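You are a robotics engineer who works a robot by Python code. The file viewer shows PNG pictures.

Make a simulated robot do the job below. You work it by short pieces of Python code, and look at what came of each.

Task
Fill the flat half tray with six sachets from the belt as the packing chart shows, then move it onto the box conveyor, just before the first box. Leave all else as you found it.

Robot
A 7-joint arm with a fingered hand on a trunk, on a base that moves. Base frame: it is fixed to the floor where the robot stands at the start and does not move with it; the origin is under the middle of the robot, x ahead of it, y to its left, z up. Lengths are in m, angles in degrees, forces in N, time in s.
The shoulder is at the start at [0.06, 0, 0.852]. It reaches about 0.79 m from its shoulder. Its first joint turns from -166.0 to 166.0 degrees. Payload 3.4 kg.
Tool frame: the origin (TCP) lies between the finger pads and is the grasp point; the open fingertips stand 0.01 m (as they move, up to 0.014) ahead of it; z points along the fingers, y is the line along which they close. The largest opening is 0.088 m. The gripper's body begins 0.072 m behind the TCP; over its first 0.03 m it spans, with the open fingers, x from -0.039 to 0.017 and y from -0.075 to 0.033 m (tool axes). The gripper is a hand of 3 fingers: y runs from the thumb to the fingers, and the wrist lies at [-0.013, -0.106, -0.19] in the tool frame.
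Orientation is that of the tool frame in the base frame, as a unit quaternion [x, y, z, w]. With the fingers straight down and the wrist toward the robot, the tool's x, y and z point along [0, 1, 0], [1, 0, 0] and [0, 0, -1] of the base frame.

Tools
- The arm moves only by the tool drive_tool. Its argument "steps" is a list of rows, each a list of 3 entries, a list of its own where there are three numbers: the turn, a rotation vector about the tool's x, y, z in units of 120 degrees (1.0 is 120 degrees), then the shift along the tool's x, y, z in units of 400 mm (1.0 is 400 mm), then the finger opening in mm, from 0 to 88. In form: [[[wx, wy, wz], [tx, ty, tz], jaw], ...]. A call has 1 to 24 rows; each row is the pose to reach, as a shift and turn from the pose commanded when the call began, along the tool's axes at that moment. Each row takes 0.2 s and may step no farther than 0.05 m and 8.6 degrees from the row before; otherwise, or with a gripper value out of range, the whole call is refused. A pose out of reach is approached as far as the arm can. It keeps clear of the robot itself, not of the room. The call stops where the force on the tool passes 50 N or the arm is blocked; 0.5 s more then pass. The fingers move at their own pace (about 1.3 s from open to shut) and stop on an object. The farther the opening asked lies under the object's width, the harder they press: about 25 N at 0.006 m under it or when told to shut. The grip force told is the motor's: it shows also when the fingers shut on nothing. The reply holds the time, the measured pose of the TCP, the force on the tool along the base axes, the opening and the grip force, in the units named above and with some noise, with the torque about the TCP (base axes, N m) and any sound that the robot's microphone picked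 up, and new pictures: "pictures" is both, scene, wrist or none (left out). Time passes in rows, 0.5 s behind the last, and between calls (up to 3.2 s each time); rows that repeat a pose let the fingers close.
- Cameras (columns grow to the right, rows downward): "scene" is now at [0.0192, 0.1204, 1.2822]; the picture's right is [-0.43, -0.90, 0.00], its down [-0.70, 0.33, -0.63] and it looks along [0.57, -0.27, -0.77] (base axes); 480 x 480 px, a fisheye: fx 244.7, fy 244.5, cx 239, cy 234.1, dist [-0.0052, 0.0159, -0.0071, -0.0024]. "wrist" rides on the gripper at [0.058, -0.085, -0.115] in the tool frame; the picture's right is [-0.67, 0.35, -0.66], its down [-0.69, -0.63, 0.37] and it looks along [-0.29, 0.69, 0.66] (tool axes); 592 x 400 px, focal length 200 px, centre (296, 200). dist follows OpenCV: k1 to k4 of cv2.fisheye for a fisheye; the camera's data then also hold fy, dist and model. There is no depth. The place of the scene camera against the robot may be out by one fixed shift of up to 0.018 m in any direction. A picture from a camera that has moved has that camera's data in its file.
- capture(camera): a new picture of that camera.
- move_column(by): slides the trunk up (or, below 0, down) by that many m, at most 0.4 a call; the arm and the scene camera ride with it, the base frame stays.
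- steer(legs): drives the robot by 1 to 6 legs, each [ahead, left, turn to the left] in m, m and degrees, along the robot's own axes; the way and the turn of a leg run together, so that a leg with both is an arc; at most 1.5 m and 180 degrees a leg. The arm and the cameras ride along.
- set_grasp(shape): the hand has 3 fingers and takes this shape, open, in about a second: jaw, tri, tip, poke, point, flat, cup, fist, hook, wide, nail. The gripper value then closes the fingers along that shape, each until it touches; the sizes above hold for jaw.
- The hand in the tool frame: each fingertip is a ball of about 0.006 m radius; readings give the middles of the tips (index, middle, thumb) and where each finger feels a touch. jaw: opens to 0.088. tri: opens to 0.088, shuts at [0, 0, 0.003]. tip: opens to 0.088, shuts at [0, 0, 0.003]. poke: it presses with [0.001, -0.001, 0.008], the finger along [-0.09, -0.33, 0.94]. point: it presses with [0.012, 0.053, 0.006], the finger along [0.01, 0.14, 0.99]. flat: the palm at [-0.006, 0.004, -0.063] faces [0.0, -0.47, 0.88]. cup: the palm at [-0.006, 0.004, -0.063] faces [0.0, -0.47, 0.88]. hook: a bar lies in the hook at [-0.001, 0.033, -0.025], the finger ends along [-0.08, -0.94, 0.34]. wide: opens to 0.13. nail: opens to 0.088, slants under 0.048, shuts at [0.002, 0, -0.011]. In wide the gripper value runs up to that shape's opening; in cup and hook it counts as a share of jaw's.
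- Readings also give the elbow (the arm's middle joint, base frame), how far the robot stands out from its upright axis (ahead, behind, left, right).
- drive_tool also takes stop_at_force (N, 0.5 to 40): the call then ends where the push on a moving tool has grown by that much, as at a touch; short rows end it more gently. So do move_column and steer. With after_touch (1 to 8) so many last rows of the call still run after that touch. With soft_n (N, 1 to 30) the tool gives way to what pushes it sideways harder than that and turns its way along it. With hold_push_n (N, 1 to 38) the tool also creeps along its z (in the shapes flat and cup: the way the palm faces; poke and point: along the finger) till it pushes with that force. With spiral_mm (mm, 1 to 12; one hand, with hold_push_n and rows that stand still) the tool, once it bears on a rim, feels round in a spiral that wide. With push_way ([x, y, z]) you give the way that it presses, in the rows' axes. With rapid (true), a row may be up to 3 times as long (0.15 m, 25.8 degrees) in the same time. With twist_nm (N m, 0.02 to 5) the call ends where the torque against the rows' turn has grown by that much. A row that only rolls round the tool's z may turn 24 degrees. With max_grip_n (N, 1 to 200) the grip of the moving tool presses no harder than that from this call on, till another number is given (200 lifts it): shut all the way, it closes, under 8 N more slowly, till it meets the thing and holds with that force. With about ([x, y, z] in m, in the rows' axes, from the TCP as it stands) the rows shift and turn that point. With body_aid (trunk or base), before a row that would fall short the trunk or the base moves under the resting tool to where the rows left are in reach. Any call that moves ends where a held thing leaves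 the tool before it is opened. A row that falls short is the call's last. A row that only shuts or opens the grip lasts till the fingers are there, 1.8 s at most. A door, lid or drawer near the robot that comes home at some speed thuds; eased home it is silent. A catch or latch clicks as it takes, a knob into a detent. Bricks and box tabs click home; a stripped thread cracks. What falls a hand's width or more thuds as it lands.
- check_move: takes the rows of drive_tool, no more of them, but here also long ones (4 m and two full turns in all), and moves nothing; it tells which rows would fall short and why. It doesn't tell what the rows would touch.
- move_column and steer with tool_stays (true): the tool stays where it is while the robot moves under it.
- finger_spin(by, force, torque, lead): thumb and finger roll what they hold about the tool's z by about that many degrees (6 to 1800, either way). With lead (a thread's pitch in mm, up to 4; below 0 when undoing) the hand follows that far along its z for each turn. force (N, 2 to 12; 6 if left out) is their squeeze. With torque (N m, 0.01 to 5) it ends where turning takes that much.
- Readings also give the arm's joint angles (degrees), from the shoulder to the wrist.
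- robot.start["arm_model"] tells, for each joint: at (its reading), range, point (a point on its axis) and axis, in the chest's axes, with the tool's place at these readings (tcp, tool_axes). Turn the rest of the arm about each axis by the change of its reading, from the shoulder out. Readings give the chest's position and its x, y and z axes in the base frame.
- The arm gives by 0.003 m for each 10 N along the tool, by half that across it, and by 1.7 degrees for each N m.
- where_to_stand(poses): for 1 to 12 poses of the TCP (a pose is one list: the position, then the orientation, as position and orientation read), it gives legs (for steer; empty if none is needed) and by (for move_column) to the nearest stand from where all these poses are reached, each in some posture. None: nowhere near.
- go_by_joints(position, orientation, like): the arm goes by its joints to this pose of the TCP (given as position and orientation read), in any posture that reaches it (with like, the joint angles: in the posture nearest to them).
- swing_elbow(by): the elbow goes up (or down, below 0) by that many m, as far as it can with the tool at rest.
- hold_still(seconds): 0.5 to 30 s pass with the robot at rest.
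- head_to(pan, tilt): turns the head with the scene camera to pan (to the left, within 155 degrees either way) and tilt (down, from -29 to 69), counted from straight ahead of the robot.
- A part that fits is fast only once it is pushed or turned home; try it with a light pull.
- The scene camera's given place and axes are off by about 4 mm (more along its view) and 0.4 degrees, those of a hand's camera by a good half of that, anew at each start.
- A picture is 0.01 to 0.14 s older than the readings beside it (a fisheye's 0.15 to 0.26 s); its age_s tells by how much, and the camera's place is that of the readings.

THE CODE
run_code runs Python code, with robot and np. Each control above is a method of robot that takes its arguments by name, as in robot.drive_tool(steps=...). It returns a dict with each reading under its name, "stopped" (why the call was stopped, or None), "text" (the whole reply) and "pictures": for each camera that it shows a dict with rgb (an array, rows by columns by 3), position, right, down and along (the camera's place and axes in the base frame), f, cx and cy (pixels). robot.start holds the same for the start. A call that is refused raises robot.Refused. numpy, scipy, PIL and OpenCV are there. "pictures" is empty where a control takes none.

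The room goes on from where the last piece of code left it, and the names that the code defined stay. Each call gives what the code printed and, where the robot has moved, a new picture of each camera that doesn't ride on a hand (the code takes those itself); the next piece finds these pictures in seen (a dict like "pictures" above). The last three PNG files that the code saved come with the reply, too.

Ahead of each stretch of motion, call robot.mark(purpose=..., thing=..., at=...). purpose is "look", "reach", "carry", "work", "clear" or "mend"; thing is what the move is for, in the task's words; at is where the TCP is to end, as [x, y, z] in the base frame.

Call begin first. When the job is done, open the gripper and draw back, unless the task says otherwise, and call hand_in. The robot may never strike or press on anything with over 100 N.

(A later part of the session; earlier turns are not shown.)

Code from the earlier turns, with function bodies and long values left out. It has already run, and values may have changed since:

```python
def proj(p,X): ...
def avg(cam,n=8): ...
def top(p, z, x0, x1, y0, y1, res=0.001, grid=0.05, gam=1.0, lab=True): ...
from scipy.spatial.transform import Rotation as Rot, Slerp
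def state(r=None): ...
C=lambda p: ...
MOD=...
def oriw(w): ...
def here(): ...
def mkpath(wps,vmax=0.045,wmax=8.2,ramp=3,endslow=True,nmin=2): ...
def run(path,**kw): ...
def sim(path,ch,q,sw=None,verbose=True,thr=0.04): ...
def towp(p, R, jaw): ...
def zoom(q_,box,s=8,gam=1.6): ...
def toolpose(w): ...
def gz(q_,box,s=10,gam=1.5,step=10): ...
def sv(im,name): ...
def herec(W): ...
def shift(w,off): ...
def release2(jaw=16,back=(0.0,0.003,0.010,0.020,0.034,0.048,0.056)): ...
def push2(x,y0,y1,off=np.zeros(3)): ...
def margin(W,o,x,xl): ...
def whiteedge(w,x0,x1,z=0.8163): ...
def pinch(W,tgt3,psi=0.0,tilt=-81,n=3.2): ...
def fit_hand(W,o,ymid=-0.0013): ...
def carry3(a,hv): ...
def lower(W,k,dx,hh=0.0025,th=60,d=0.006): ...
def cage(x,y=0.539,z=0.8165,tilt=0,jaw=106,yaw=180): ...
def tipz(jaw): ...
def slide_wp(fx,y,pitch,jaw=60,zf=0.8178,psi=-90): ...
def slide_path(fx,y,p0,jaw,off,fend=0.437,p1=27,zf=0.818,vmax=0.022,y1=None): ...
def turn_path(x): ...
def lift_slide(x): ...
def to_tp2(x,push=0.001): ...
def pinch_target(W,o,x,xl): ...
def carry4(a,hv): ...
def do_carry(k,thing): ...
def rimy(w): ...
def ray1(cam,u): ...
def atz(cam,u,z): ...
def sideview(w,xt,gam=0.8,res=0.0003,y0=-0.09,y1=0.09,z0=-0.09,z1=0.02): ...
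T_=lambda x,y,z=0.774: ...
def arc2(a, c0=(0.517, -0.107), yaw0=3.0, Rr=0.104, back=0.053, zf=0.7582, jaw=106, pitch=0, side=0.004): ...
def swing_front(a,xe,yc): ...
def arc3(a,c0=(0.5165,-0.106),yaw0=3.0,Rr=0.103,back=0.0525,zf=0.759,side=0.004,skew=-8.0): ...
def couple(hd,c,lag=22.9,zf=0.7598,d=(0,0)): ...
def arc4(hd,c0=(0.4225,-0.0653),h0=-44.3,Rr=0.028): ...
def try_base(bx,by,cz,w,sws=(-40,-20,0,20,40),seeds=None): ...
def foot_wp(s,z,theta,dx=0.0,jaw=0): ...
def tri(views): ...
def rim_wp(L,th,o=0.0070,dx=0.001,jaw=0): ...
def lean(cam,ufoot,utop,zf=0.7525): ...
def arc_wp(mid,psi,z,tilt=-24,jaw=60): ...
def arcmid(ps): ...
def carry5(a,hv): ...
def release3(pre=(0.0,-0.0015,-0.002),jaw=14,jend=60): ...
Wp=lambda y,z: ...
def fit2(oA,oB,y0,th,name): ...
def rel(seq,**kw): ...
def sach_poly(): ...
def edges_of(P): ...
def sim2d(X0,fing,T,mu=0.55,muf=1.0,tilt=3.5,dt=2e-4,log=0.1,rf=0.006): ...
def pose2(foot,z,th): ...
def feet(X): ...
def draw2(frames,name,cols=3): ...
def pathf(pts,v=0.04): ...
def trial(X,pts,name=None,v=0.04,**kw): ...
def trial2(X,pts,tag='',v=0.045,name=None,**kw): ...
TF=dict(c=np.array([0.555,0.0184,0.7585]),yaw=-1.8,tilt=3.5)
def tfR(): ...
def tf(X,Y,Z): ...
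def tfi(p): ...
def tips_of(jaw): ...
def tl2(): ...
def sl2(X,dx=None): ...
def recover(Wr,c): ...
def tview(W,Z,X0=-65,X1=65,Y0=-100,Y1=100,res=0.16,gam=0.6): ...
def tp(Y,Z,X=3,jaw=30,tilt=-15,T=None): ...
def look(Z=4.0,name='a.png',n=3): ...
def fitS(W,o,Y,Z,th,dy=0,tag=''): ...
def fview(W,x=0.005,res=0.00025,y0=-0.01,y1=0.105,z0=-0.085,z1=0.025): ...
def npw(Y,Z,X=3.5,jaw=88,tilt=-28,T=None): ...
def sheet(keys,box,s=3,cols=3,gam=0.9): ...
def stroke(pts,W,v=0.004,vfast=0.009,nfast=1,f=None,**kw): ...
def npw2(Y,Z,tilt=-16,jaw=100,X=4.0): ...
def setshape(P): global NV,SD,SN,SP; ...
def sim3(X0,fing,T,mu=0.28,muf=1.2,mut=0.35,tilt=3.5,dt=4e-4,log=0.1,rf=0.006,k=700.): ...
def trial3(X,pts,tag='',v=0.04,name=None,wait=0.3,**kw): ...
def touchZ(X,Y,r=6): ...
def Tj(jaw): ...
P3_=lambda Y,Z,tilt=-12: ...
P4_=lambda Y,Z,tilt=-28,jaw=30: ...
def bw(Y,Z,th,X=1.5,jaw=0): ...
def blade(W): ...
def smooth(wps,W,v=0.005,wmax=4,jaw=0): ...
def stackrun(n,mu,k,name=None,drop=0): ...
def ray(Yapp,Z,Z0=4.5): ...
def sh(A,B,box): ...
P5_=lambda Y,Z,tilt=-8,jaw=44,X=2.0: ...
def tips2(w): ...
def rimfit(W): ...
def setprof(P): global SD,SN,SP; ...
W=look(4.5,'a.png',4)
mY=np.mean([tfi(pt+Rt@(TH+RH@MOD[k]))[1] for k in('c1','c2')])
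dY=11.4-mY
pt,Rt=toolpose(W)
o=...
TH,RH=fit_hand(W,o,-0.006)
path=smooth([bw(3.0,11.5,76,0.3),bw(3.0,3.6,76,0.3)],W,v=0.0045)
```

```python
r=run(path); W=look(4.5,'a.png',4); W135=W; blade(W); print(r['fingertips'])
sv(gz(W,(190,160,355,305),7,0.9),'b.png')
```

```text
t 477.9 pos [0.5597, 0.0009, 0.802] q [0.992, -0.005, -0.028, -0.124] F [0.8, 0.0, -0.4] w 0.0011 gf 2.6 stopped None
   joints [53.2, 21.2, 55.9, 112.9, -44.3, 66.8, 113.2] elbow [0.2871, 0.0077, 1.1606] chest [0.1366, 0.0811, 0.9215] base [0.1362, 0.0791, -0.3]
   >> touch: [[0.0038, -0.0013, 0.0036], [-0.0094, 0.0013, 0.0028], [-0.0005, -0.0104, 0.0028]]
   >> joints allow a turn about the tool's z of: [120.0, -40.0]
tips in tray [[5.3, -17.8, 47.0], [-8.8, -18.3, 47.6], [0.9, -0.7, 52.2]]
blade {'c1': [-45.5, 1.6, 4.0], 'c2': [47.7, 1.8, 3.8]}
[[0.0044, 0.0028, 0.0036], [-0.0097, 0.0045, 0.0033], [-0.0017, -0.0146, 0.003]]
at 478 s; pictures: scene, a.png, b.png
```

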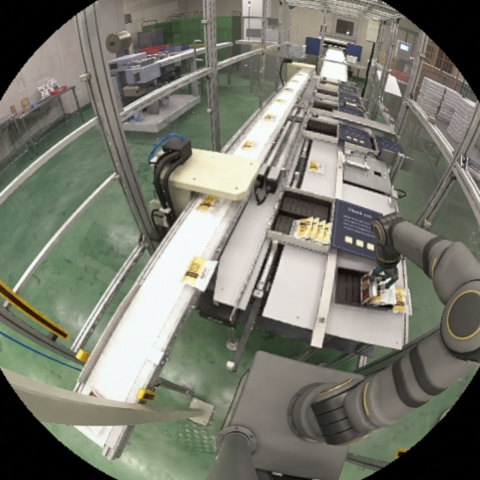

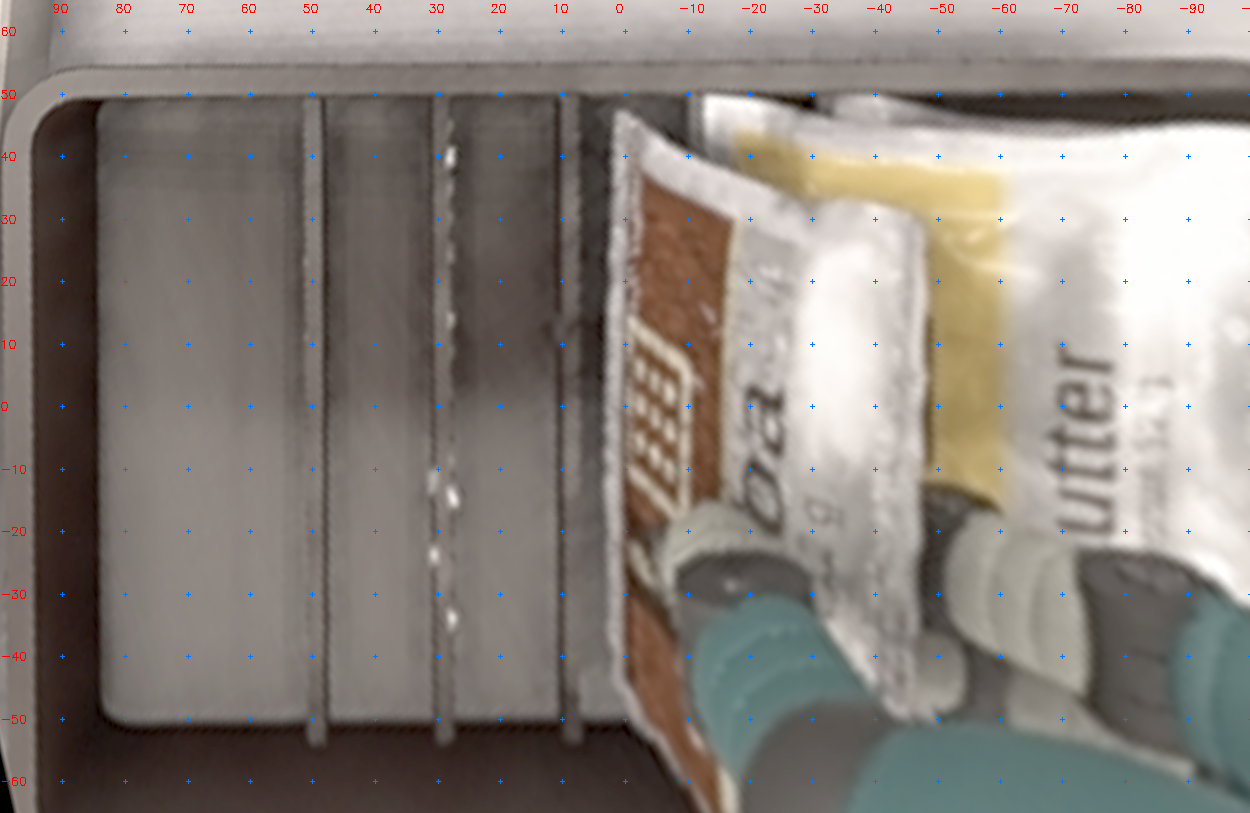

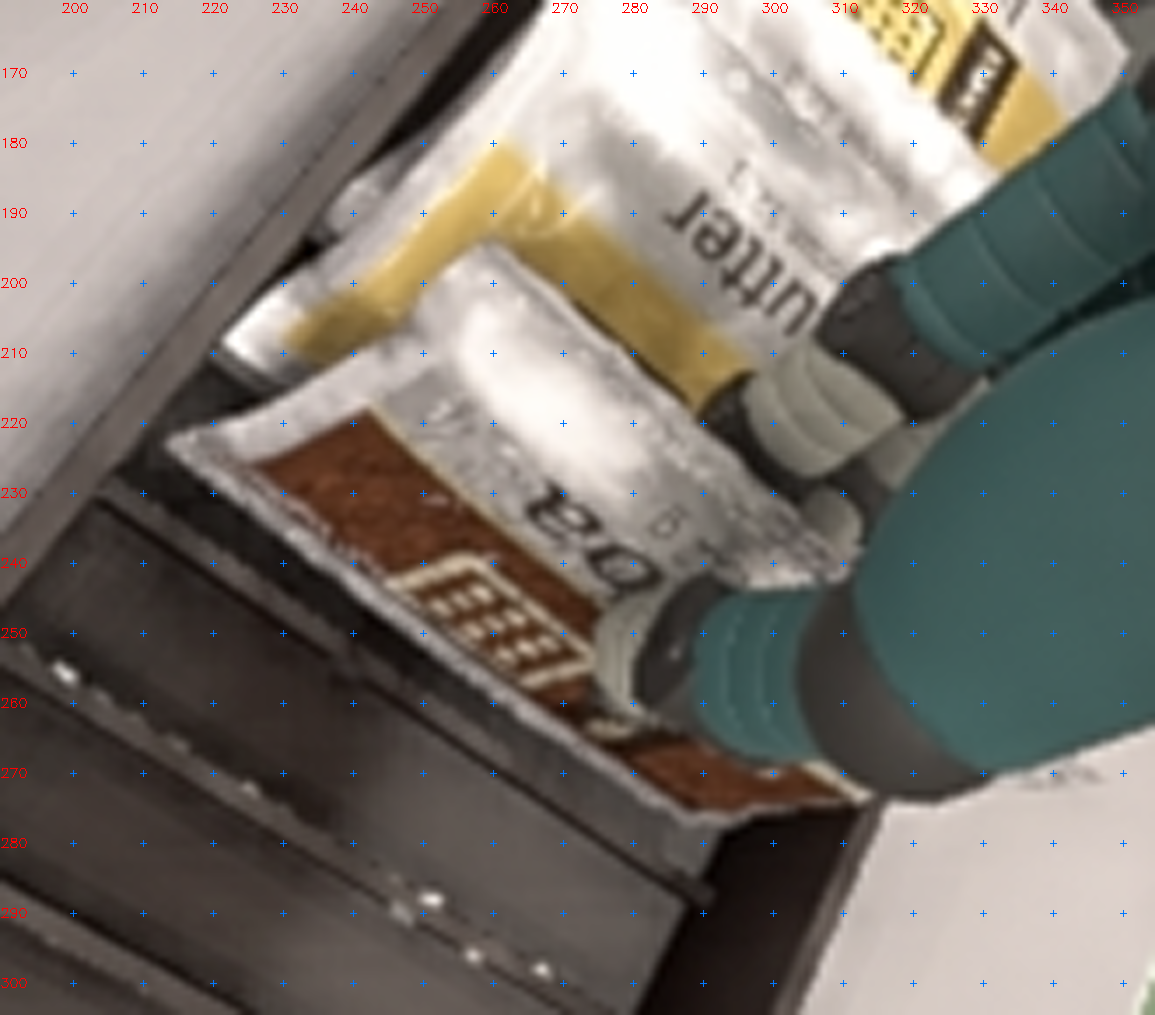

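```python
def release4(dy0=1.5,dz0=-1.5):
    p,R,ch,q=state(); h=np.array(towp(p,R,0),float)
    seq=[(0,0,0),(0,0,15),(0,0,20),(0,0,25),(-0.5,0.5,30),(-3.5,4.5,30),(-7,9,30),(-10.5,13.5,30),(-14,18,30),(-17,24,30),(-18,34,30),(-14,48,34),(-8,58,34)]
    path=[]
    for dy,dz,j in seq:
        w=h.copy(); w[:3]+=tfR()@np.array([0,dy+dy0,dz+dz0])*1e-3; w[5]=j; path.append(w)
    robot.mark(purpose='clear',thing='sachet in the tray',at=[float(a) for a in path[-1][:3]])
    return run(path)
r=release4(); W=look(4.5,'a.png',4); W136=W
sv(gz(W,(190,130,400,320),5,1.0),'b.png')
```

```text
t 482.9 pos [0.5593, -0.0068, 0.8601] q [0.992, -0.005, -0.027, -0.124] F [-0.3, -0.3, 0.7] w 0.0333 gf 0.1 stopped None
   joints [57.2, 13.6, 58.0, 108.2, -36.2, 72.0, 103.5] elbow [0.2638, 0.0299, 1.1712] chest [0.1365, 0.0812, 0.9215] base [0.1362, 0.0791, -0.3]
   >> joints allow a turn about the tool's z of: [90.0, -240.0]
tips in tray [[5.2, -44.6, 99.8], [-9.8, -43.1, 101.2], [2.8, 0.2, 112.1]]
at 483 s; pictures: scene, a.png, b.png
```

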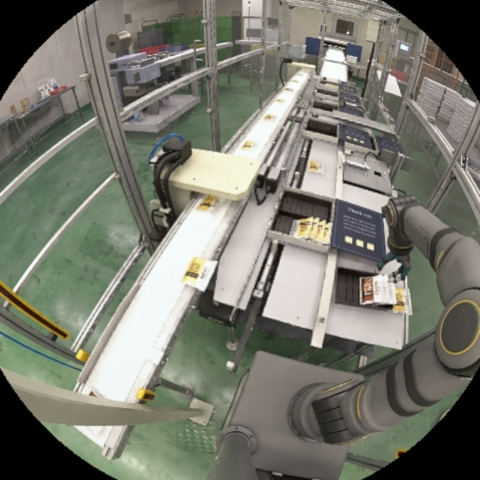

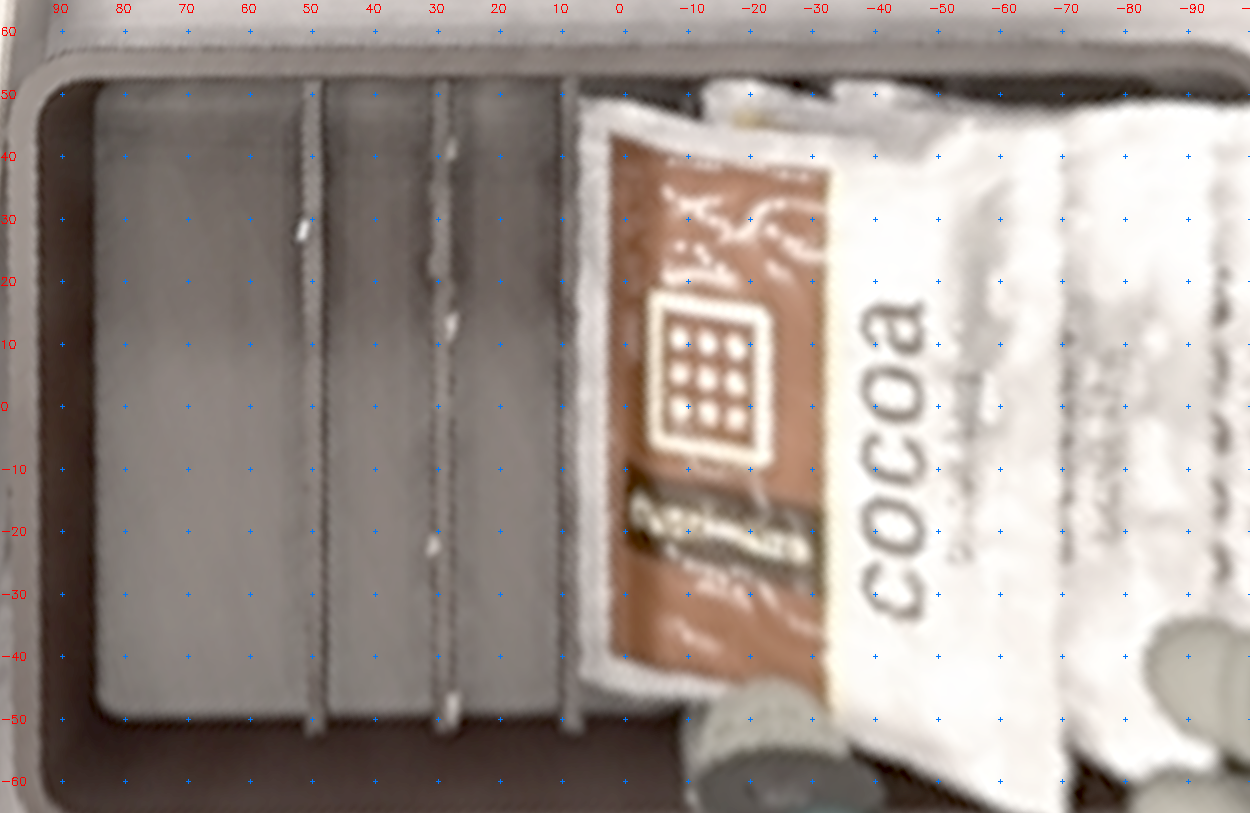

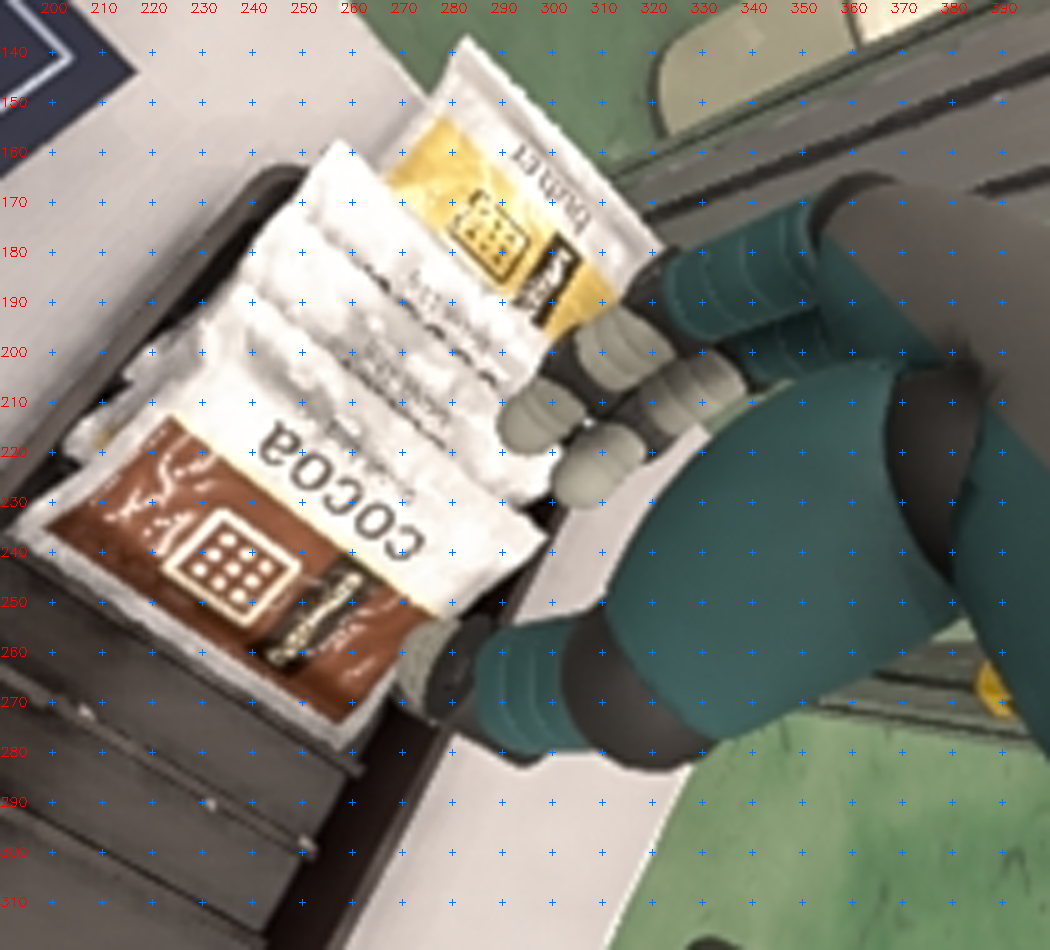

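```python
robot.mark(purpose='reach',thing='butter sachet (#5) on the belt edge',at=[0.439,0.448,0.818])
p,R,ch,q=state(); h=np.array(towp(p,R,34),float)
wps=[h,[0.550,0.09,0.882,-90,-34,34,0],[0.51,0.25,0.882,-90,-62,34,0],[0.452,0.372,0.856,-90,-78,34,0],[0.4395,0.402,0.828,-90,-81,34,0],[0.4392,0.411,0.8195,-90,-81,34,0]]
path=mkpath(wps,vmax=0.042,wmax=7.5); sim(path,ch,q)
r=run(path); W=avg('wrist',4); W137=W; sv(gz(W,(190,190,310,300),9,2.5),'a.png')
```

```text
rows 14 bad 0 qend [ 29.  14.  66. 136.  64.  26.  67.] qmin [ 29. -12.  58. 108. -36.  26.  66.] qmax [ 63.  14.  69. 137.  67.  72. 104.] maxstep [ 6. 11.  5.  4. 11. 12.  4.] elbow [0.28 0.07 1.17]
  near: {'belt': (0.038, 'tip'), 'table': (0.024, 'pip'), 'sideguide': (0.015, 'pip'), 'stack': (0.032, 'tip')}
t 486.2 pos [0.4399, 0.4121, 0.8216] q [0.759, 0.0, -0.003, -0.651] F [0.0, -0.5, 0.7] w 0.0339 gf 0.0 stopped None
   joints [33.6, 17.5, 71.0, 135.4, 58.2, 23.5, 71.1] elbow [0.2883, 0.0571, 1.1668] chest [0.1366, 0.0809, 0.9221] base [0.1362, 0.0791, -0.3]
   >> joints allow a turn about the tool's z of: [170.0, -30.0]
at 486 s; pictures: scene, a.png
```

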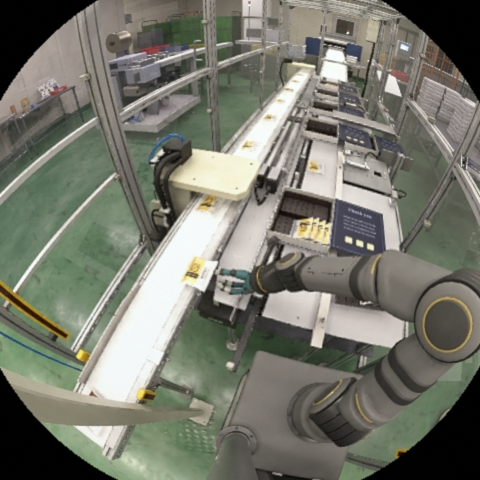

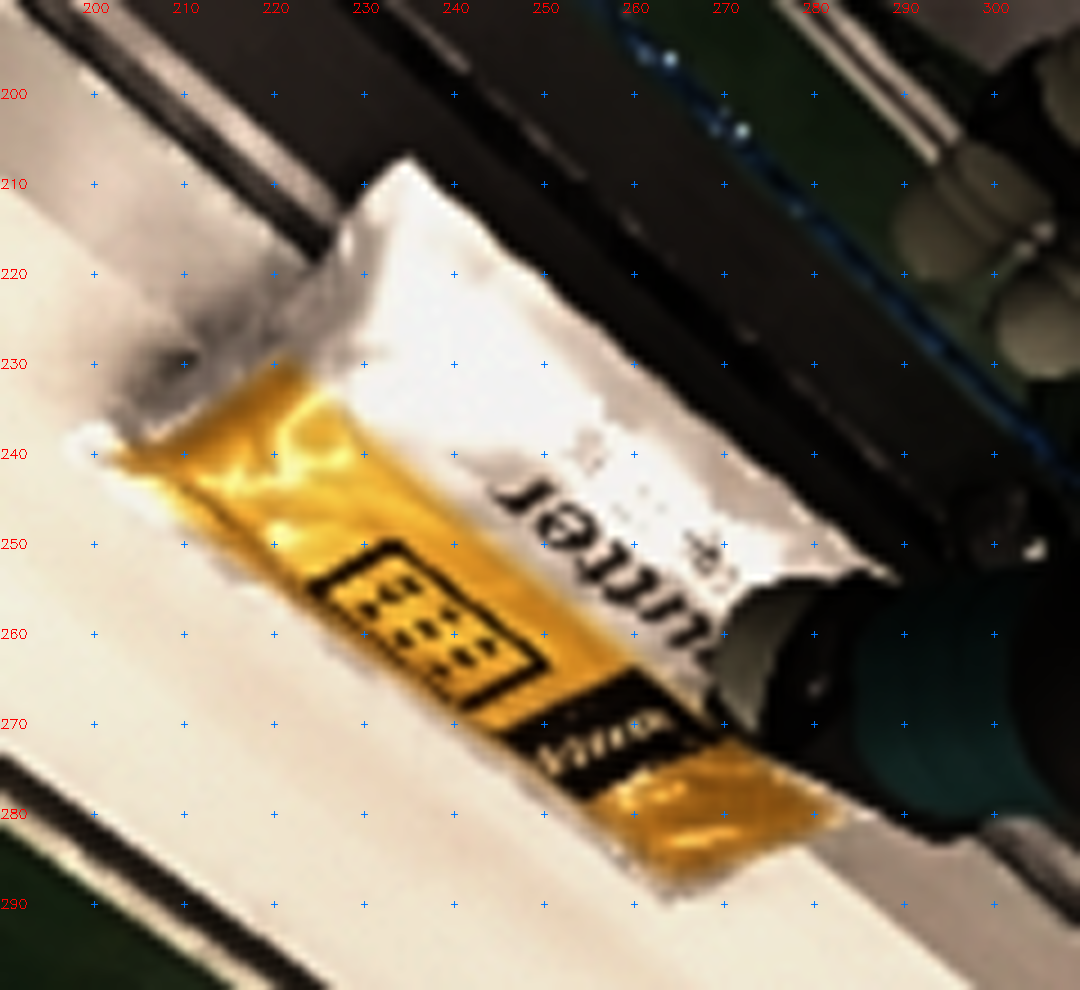

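```python
o={'l2':(233.0,249.4),'l3':(250.8,263.4),'l4':(240.8,268.8),'l1':(223.4,255.2),'b1':(260.0,263.6),'b2':(269.8,271.6),'y4':(221.6,229.0),'y2':(283.8,280.4),'y3':(200.8,240.6),'y1':(264.2,287.8),'c3':(234.6,206.8),'c2':(196.6,239.0),'c1':(263.6,290.0)}
tg,ps=pinch_target(W,o,0.44,0.51); print(tg,ps)
```

```text
res [ 0.   0.2 -0.2 -0.1 -0.8 -0.2 -0.1  0.6 -0.1  0.1  0.1 -0.2  0.3  0.7  0.2 -0.2  0.7 -0.7 -0.3 -0.2 -0.  -0.4 -0.3 -0.   0.6  0.3]
[0.438  0.4691 0.8165] [ 1.1 -0.7  0.2] [np.float64(0.4866), np.float64(0.4629), np.float64(0.4578)] dz 0.0002 dy -0.0015
[np.float64(0.43883233436753005), np.float64(0.4485307605037545), np.float64(0.8177923139258896)] 0.1922933017180062
at 486 s; pictures: none, as the robot has not moved
```

```python
r=pinch(W,tg,ps); W=avg('wrist',3); W138=W; sv(gz(W,(200,175,350,300),8),'a.png')
```

```text
t 487.8 pos [0.4383, 0.4465, 0.8181] q [0.76, -0.003, 0.0, -0.65] F [0.5, 0.0, 0.4] w 0.0339 gf 0.0 stopped None
   joints [20.0, 21.7, 64.5, 131.1, 55.4, 17.3, 77.4] elbow [0.3094, 0.0689, 1.1601] chest [0.1367, 0.081, 0.9221] base [0.1362, 0.0791, -0.3]
   >> joints allow a turn about the tool's z of: [170.0, -360.0]
t 489.8 pos [0.4382, 0.4463, 0.8176] q [0.76, 0.0, -0.002, -0.65] F [0.3, 1.1, 0.2] w 0.0056 gf 3.2 stopped None
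   joints [19.7, 21.8, 64.0, 130.9, 54.9, 17.7, 77.3] elbow [0.3156, 0.0701, 1.1581] chest [0.1367, 0.081, 0.9221] base [0.1362, 0.0791, -0.3]
   >> mean force: [0.02, 0.01, -0.25]
   >> touch: [[0.0048, 0.0036, 0.0032], [-0.01, 0.0035, 0.0028], [0.0005, -0.0056, 0.0032]]
   >> joints allow a turn about the tool's z of: [170.0, -360.0]
   tips [[0.0045, 0.0074, 0.0031], [-0.009, 0.0096, 0.0029], [-0.0005, -0.0114, 0.0023]]
at 490 s; pictures: scene, a.png
```

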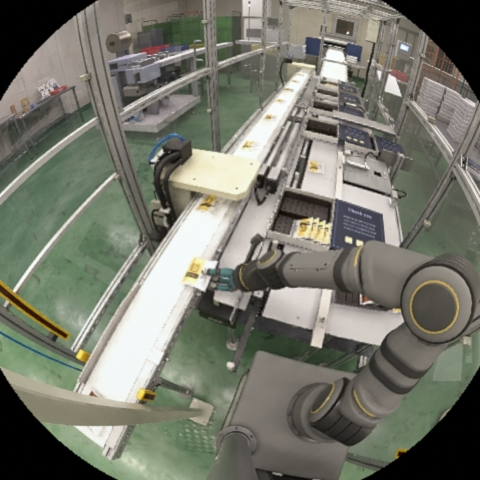

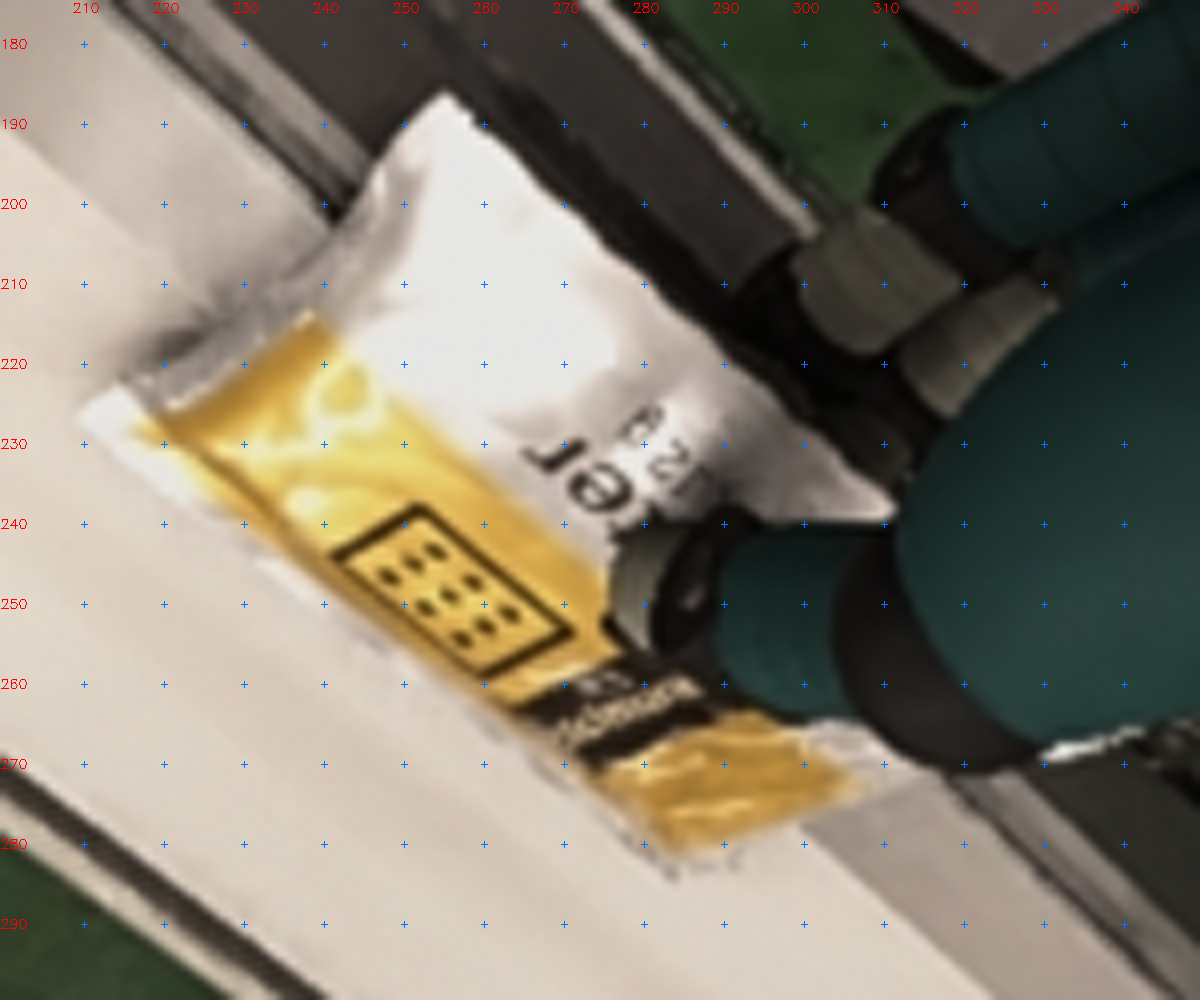

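```python
o={'l2':(251.6,237.2),'l3':(271.4,253.4),'l4':(259.8,259.6),'l1':(240.4,244.0),'y4':(239.0,213.2),'y2':(307.4,272.4),'y3':(215.6,228.0),'y1':(284.2,281.8),'c3':(255.0,185.8),'c2':(209.0,226.4),'c1':(283.4,284.6)}
TH,RH=fit_hand(W,o,-0.0015)
hv=bw(24,32,76,0.3); print(hv.round(3))
robot.mark(purpose='carry',thing='butter sachet (#5) into slot 5',at=[float(a) for a in bw(24,3,76)[:3]])
p,R,ch,q=state(); h=np.array(here(),float)
path=mkpath(carry5(h,hv),vmax=0.04,wmax=7); sim(path,ch,q)
def lowest(path):
    out=[]
    for w in path:
        R_=oriw(w); P=np.array([w[:3]+R_@(TH+RH@MOD[k]) for k in('c1','c2')]); out.append(np.r_[P[:,1].mean(),P[:,2].min()])
    return np.array(out)
print(lowest(path).round(3).tolist())
```

```text
res [-0.1  0.4 -0.2  0.3 -1.3  0.2 -0.4  1.   0.2  0.8  1.5  1.  -0.5 -1.2 -0.  -0.4 -0.1 -0.6  0.2 -0.5  0.8 -0.2  1.1]
centre in tool [ 0.001  -0.0032  0.0207] rot vs nominal (sachet xyz) [ 7.4 -1.1  0.7] pinch in sachet [-0.0013 -0.0175  0.0019]
[  0.554   0.025   0.839 -85.223  -6.59    0.     -1.19 ]
 rows 18 bad 0 qend [ 40.   8.  47. 117. -40.  65. 113.] qmin [ 20.  -6.  45. 113. -40.  18.  76.] qmax [ 49.  22.  68. 132.  64.  67. 113.] maxstep [ 5. 11.  6.  3. 10. 13.  7.] elbow [0.26 0.06 1.18]
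  near: {'belt': (0.005, 'tip'), 'tray': (0.038, 'tip'), 'stack': (0.04, 'tip')}
[[0.503, 0.828], [0.495, 0.853], [0.465, 0.87], [0.432, 0.876], [0.397, 0.877], [0.362, 0.877], [0.326, 0.875], [0.288, 0.87], [0.249, 0.864], [0.209, 0.857], [0.17, 0.849], [0.137, 0.841], [0.11, 0.834], [0.088, 0.824], [0.067, 0.812], [0.05, 0.798], [0.042, 0.788], [0.039, 0.783]]
at 490 s; pictures: none, as the robot has not moved
```

```python
nom=np.array([[1,0,0],[0,0,1],[0,-1,0.]]).T
TH=np.array([0.001,-0.0012,0.0207]); RH=nom@Rot.from_euler('xyz',[1,-1.1,0.7],degrees=True).as_matrix()
hv=bw(24,30,76,0.3); print(hv.round(3))
path=mkpath(carry5(h,hv),vmax=0.04,wmax=7); sim(path,ch,q); print(lowest(path).round(3).tolist()[-6:])
r=run(path); W=look(4.5,'a.png',4); W139=W; blade(W); print(r['fingertips'])
sv(gz(W,(200,165,355,305),7,1.0),'b.png')
```

```text
[  0.555   0.025   0.837 -88.068 -13.005   0.      1.589]
 rows 17 bad 0 qend [ 42.   7.  45. 117. -33.  62. 106.] qmin [ 20.  -6.  45. 112. -33.  18.  76.] qmax [ 49.  22.  68. 132.  64.  67. 106.] maxstep [ 5. 11.  6.  3.  9. 13.  6.] elbow [0.25 0.06 1.18]
  near: {'belt': (0.005, 'tip'), 'tray': (0.035, 'tip'), 'stack': (0.033, 'pip')}
[[0.133, 0.838], [0.104, 0.83], [0.078, 0.818], [0.056, 0.8], [0.044, 0.788], [0.039, 0.781]]
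t 493.8 pos [0.5541, 0.0253, 0.8394] q [0.993, 0.03, 0.002, -0.113] F [-0.2, 0.1, -1.1] w 0.0034 gf 3.6 stopped None
   joints [52.4, 8.2, 56.2, 116.4, -35.0, 63.2, 107.3] elbow [0.2553, 0.0504, 1.1792] chest [0.1371, 0.0806, 0.9219] base [0.1362, 0.0791, -0.3]
   >> touch: [[0.0052, 0.004, 0.0019], [-0.0085, 0.0041, 0.004], [0.0008, -0.0061, 0.0028]]
   >> joints allow a turn about the tool's z of: [120.0, -50.0]
tips in tray [[3.7, 3.5, 80.7], [-10.3, 3.1, 81.3], [-0.5, 21.7, 86.8]]
blade {'c1': [-46.7, 24.7, 32.0], 'c2': [46.5, 24.9, 31.4]}
[[0.0051, 0.0078, 0.0046], [-0.0089, 0.0083, 0.0037], [0.0006, -0.0112, 0.0026]]
at 494 s; pictures: scene, a.png, b.png
```

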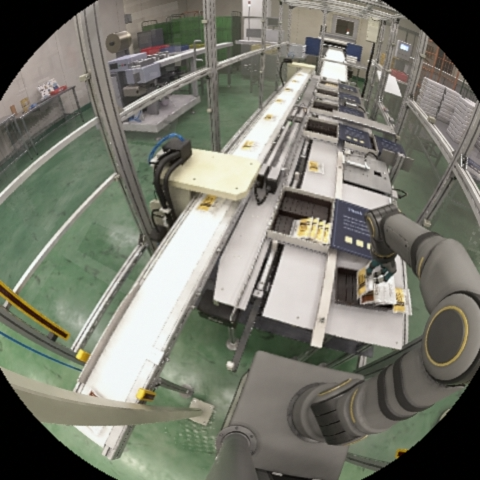

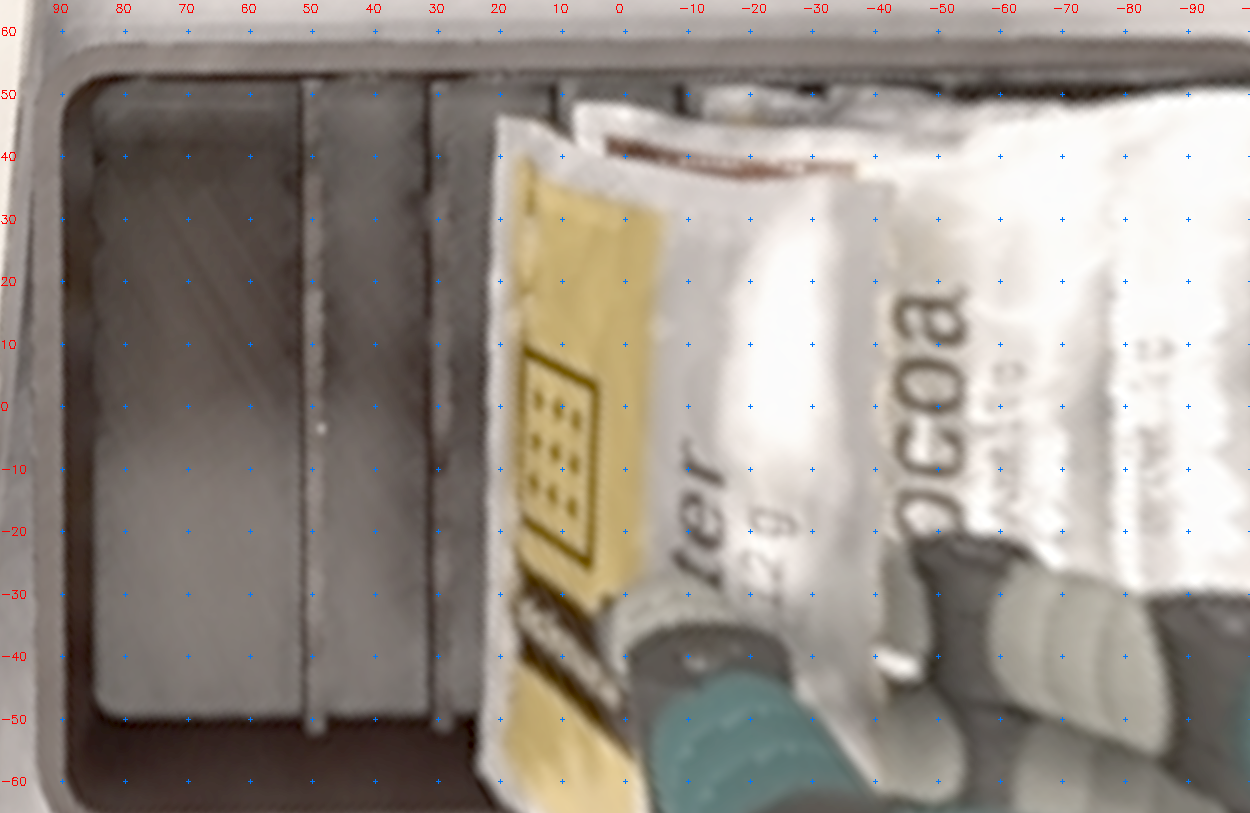

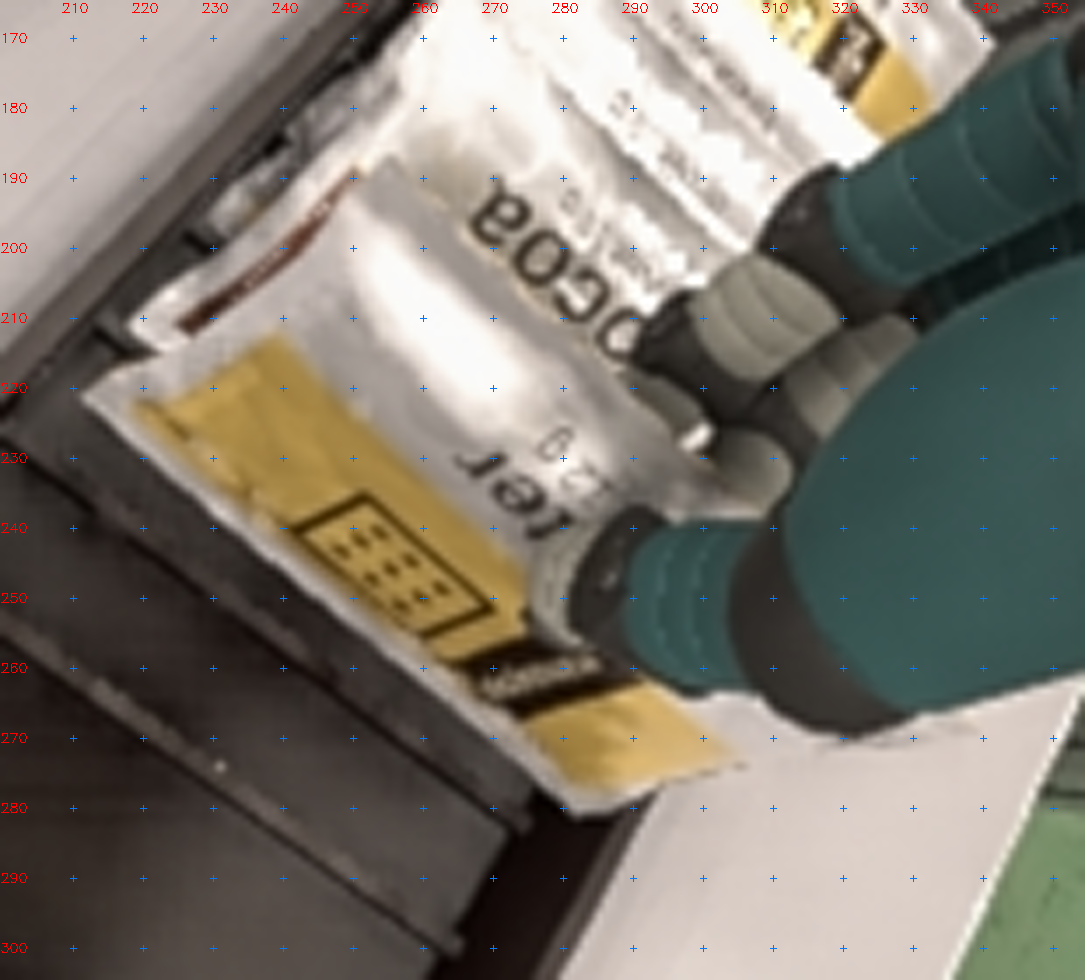

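```python
o={'l2':(251.2,234.8),'l3':(270.4,251.2),'l4':(260.4,256.0),'l1':(241.2,240.2),'y4':(239.0,212.0),'y2':(305.4,271.6),'y3':(218.0,222.4),'y1':(282.8,277.8),'c3':(255.4,186.2),'c2':(211.0,221.2),'c1':(282.0,281.0)}
TH,RH=fit_hand(W,o,-0.0015); blade(W)
```

```text
res [ 0.1  0.5 -0.2  0.5 -2.4  0.2 -0.9  0.8  0.6  0.2  1.2  1.4 -0.9 -0.6  0.1 -0.1 -0.3 -0.4  0.5 -0.8  0.9 -0.6  1.3]
centre in tool [ 0.0017 -0.0015  0.022 ] rot vs nominal (sachet xyz) [ 2.7 -0.1 -0.8] pinch in sachet [-0.0014 -0.0189  0.0022]
blade {'c1': [-44.9, 27.4, 30.1], 'c2': [48.2, 25.5, 31.5]}
at 494 s; pictures: none, as the robot has not moved
```

```python
path=smooth([bw(23.0,22,76,0.2),bw(23.0,10,76,0.2),bw(23.0,3.2,76,0.2)],W,v=0.006); print(len(path))
r=run(path); W=look(4.5,'a.png',4); W140=W; blade(W); print(r['fingertips'])
```

```text
7
t 495.7 pos [0.5541, 0.0238, 0.8105] q [0.994, 0.042, -0.012, -0.099] F [1.1, 1.4, -0.2] w 0.0034 gf 2.8 stopped None
   joints [48.6, 13.7, 54.1, 117.9, -42.3, 62.4, 112.6] elbow [0.27, 0.0368, 1.1682] chest [0.1371, 0.0806, 0.9219] base [0.1362, 0.0791, -0.3]
   >> touch: [[0.0055, 0.0049, 0.0029], [-0.0088, 0.0045, 0.0044], [0.0014, -0.0065, 0.0028]]
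   >> joints allow a turn about the tool's z of: [130.0, -40.0]
tips in tray [[3.3, 1.5, 53.7], [-10.7, 0.8, 54.7], [-1.1, 19.7, 59.5]]
blade {'c1': [-47.2, 22.7, 3.9], 'c2': [45.9, 23.2, 2.8]}
[[0.0051, 0.0078, 0.0046], [-0.0089, 0.0083, 0.0037], [0.0006, -0.0112, 0.0026]]
at 496 s; pictures: scene, a.png
```

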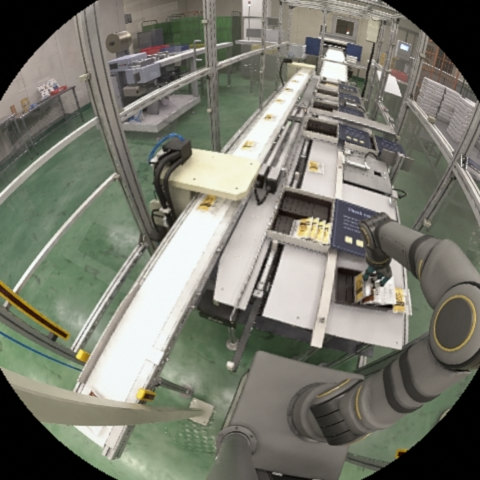

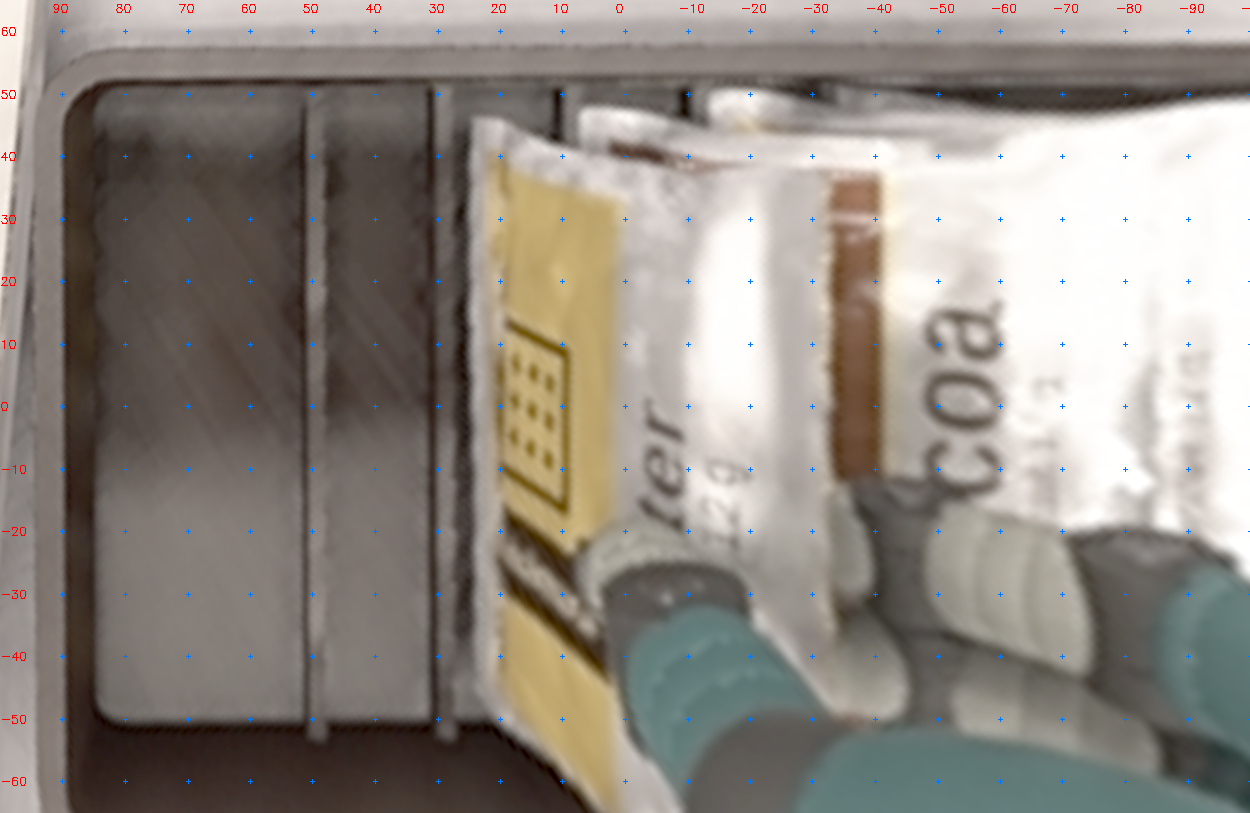

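```python
def release5(dy0=0.0,dz0=-1.2,ex=(-4.5,-3)):
    p,R,ch,q=state(); h=np.array(towp(p,R,0),float)
    seq=[(0,0,0,0),(0,0,15,0),(0,0,20,0.2),(0,0,25,0.6),(-0.5,0.5,30,1),(-3.5,4.5,30,1),(-7,9,30,1),(-10.5,13.5,30,1),(-14,19,30,1),(-16,30,30,1),(-12,46,34,1),(-4,56,34,1)]
    path=[]
    for dy,dz,j,e in seq:
        w=h.copy(); w[:3]+=tfR()@np.array([0,dy+dy0+e*ex[0],dz+dz0+e*ex[1]])*1e-3; w[5]=j; path.append(w)
    robot.mark(purpose='clear',thing='sachet in the tray',at=[float(a) for a in path[-1][:3]])
    return run(path)
r=release5(); W=look(4.5,'a.png',4); W141=W
sv(gz(W,(170,120,400,330),5,1.0),'b.png')
```

```text
t 500.1 pos [0.5547, 0.0146, 0.8622] q [0.994, 0.042, -0.012, -0.099] F [-0.2, 0.5, 0.8] w 0.0332 gf 0.1 stopped None
   joints [52.0, 6.1, 54.6, 113.3, -33.6, 66.7, 101.6] elbow [0.2475, 0.0601, 1.1781] chest [0.1371, 0.0807, 0.9219] base [0.1362, 0.0791, -0.3]
   >> joints allow a turn about the tool's z of: [100.0, -270.0]
tips in tray [[4.1, -20.1, 102.2], [-10.7, -20.3, 103.7], [-1.5, 25.2, 113.2]]
at 500 s; pictures: scene, a.png, b.png
```

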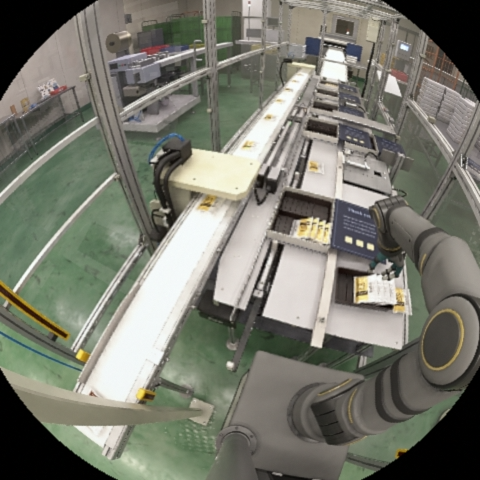

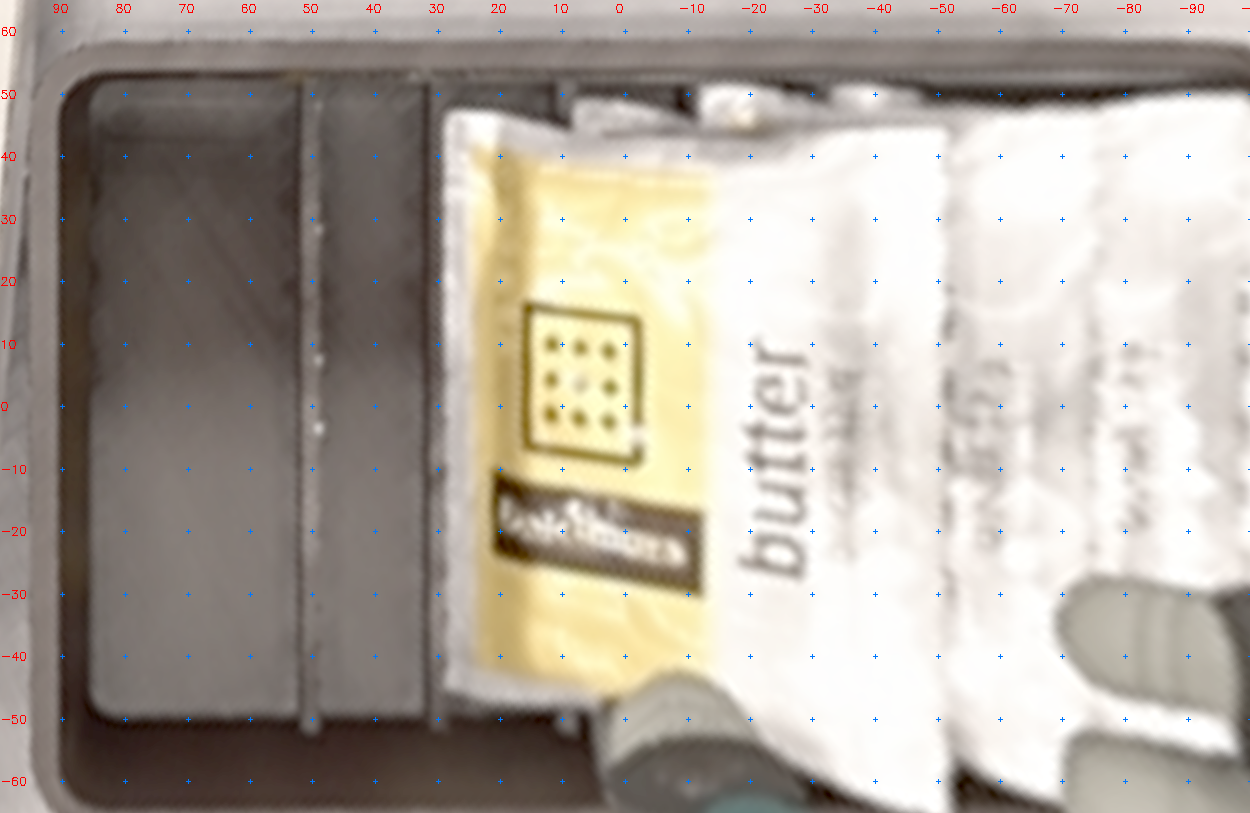

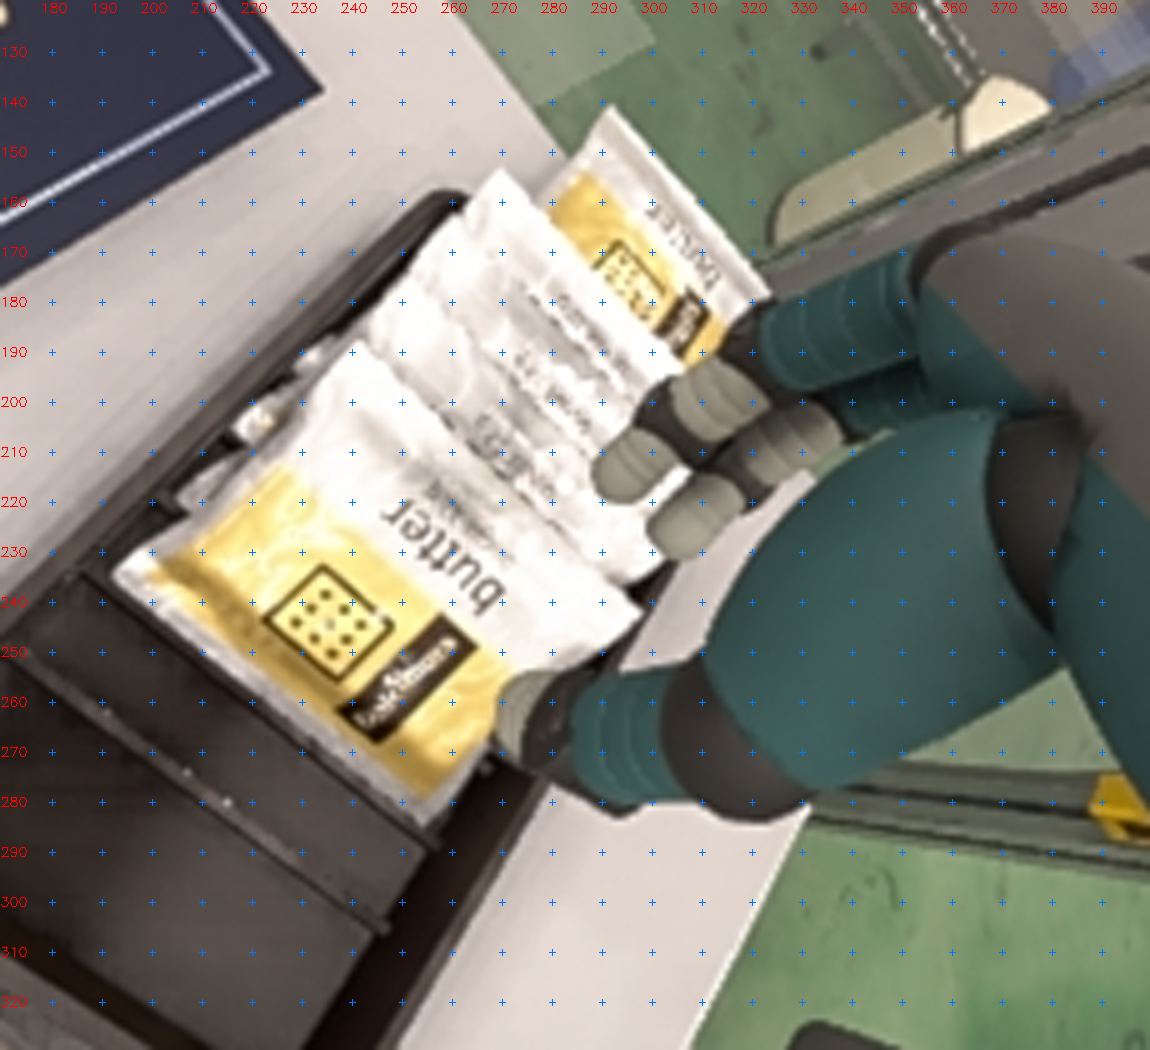

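```python
S=avg('scene',6); S0=S
sv(top(C(S) if False else S,0.816,-0.12,0.20,0.40,0.66,0.0004,1),'a.png'); sv(zoom(S,(40,320,200,470),6,1.0),'b.png')
```

```text
at 500 s; pictures: a.png, b.png
```

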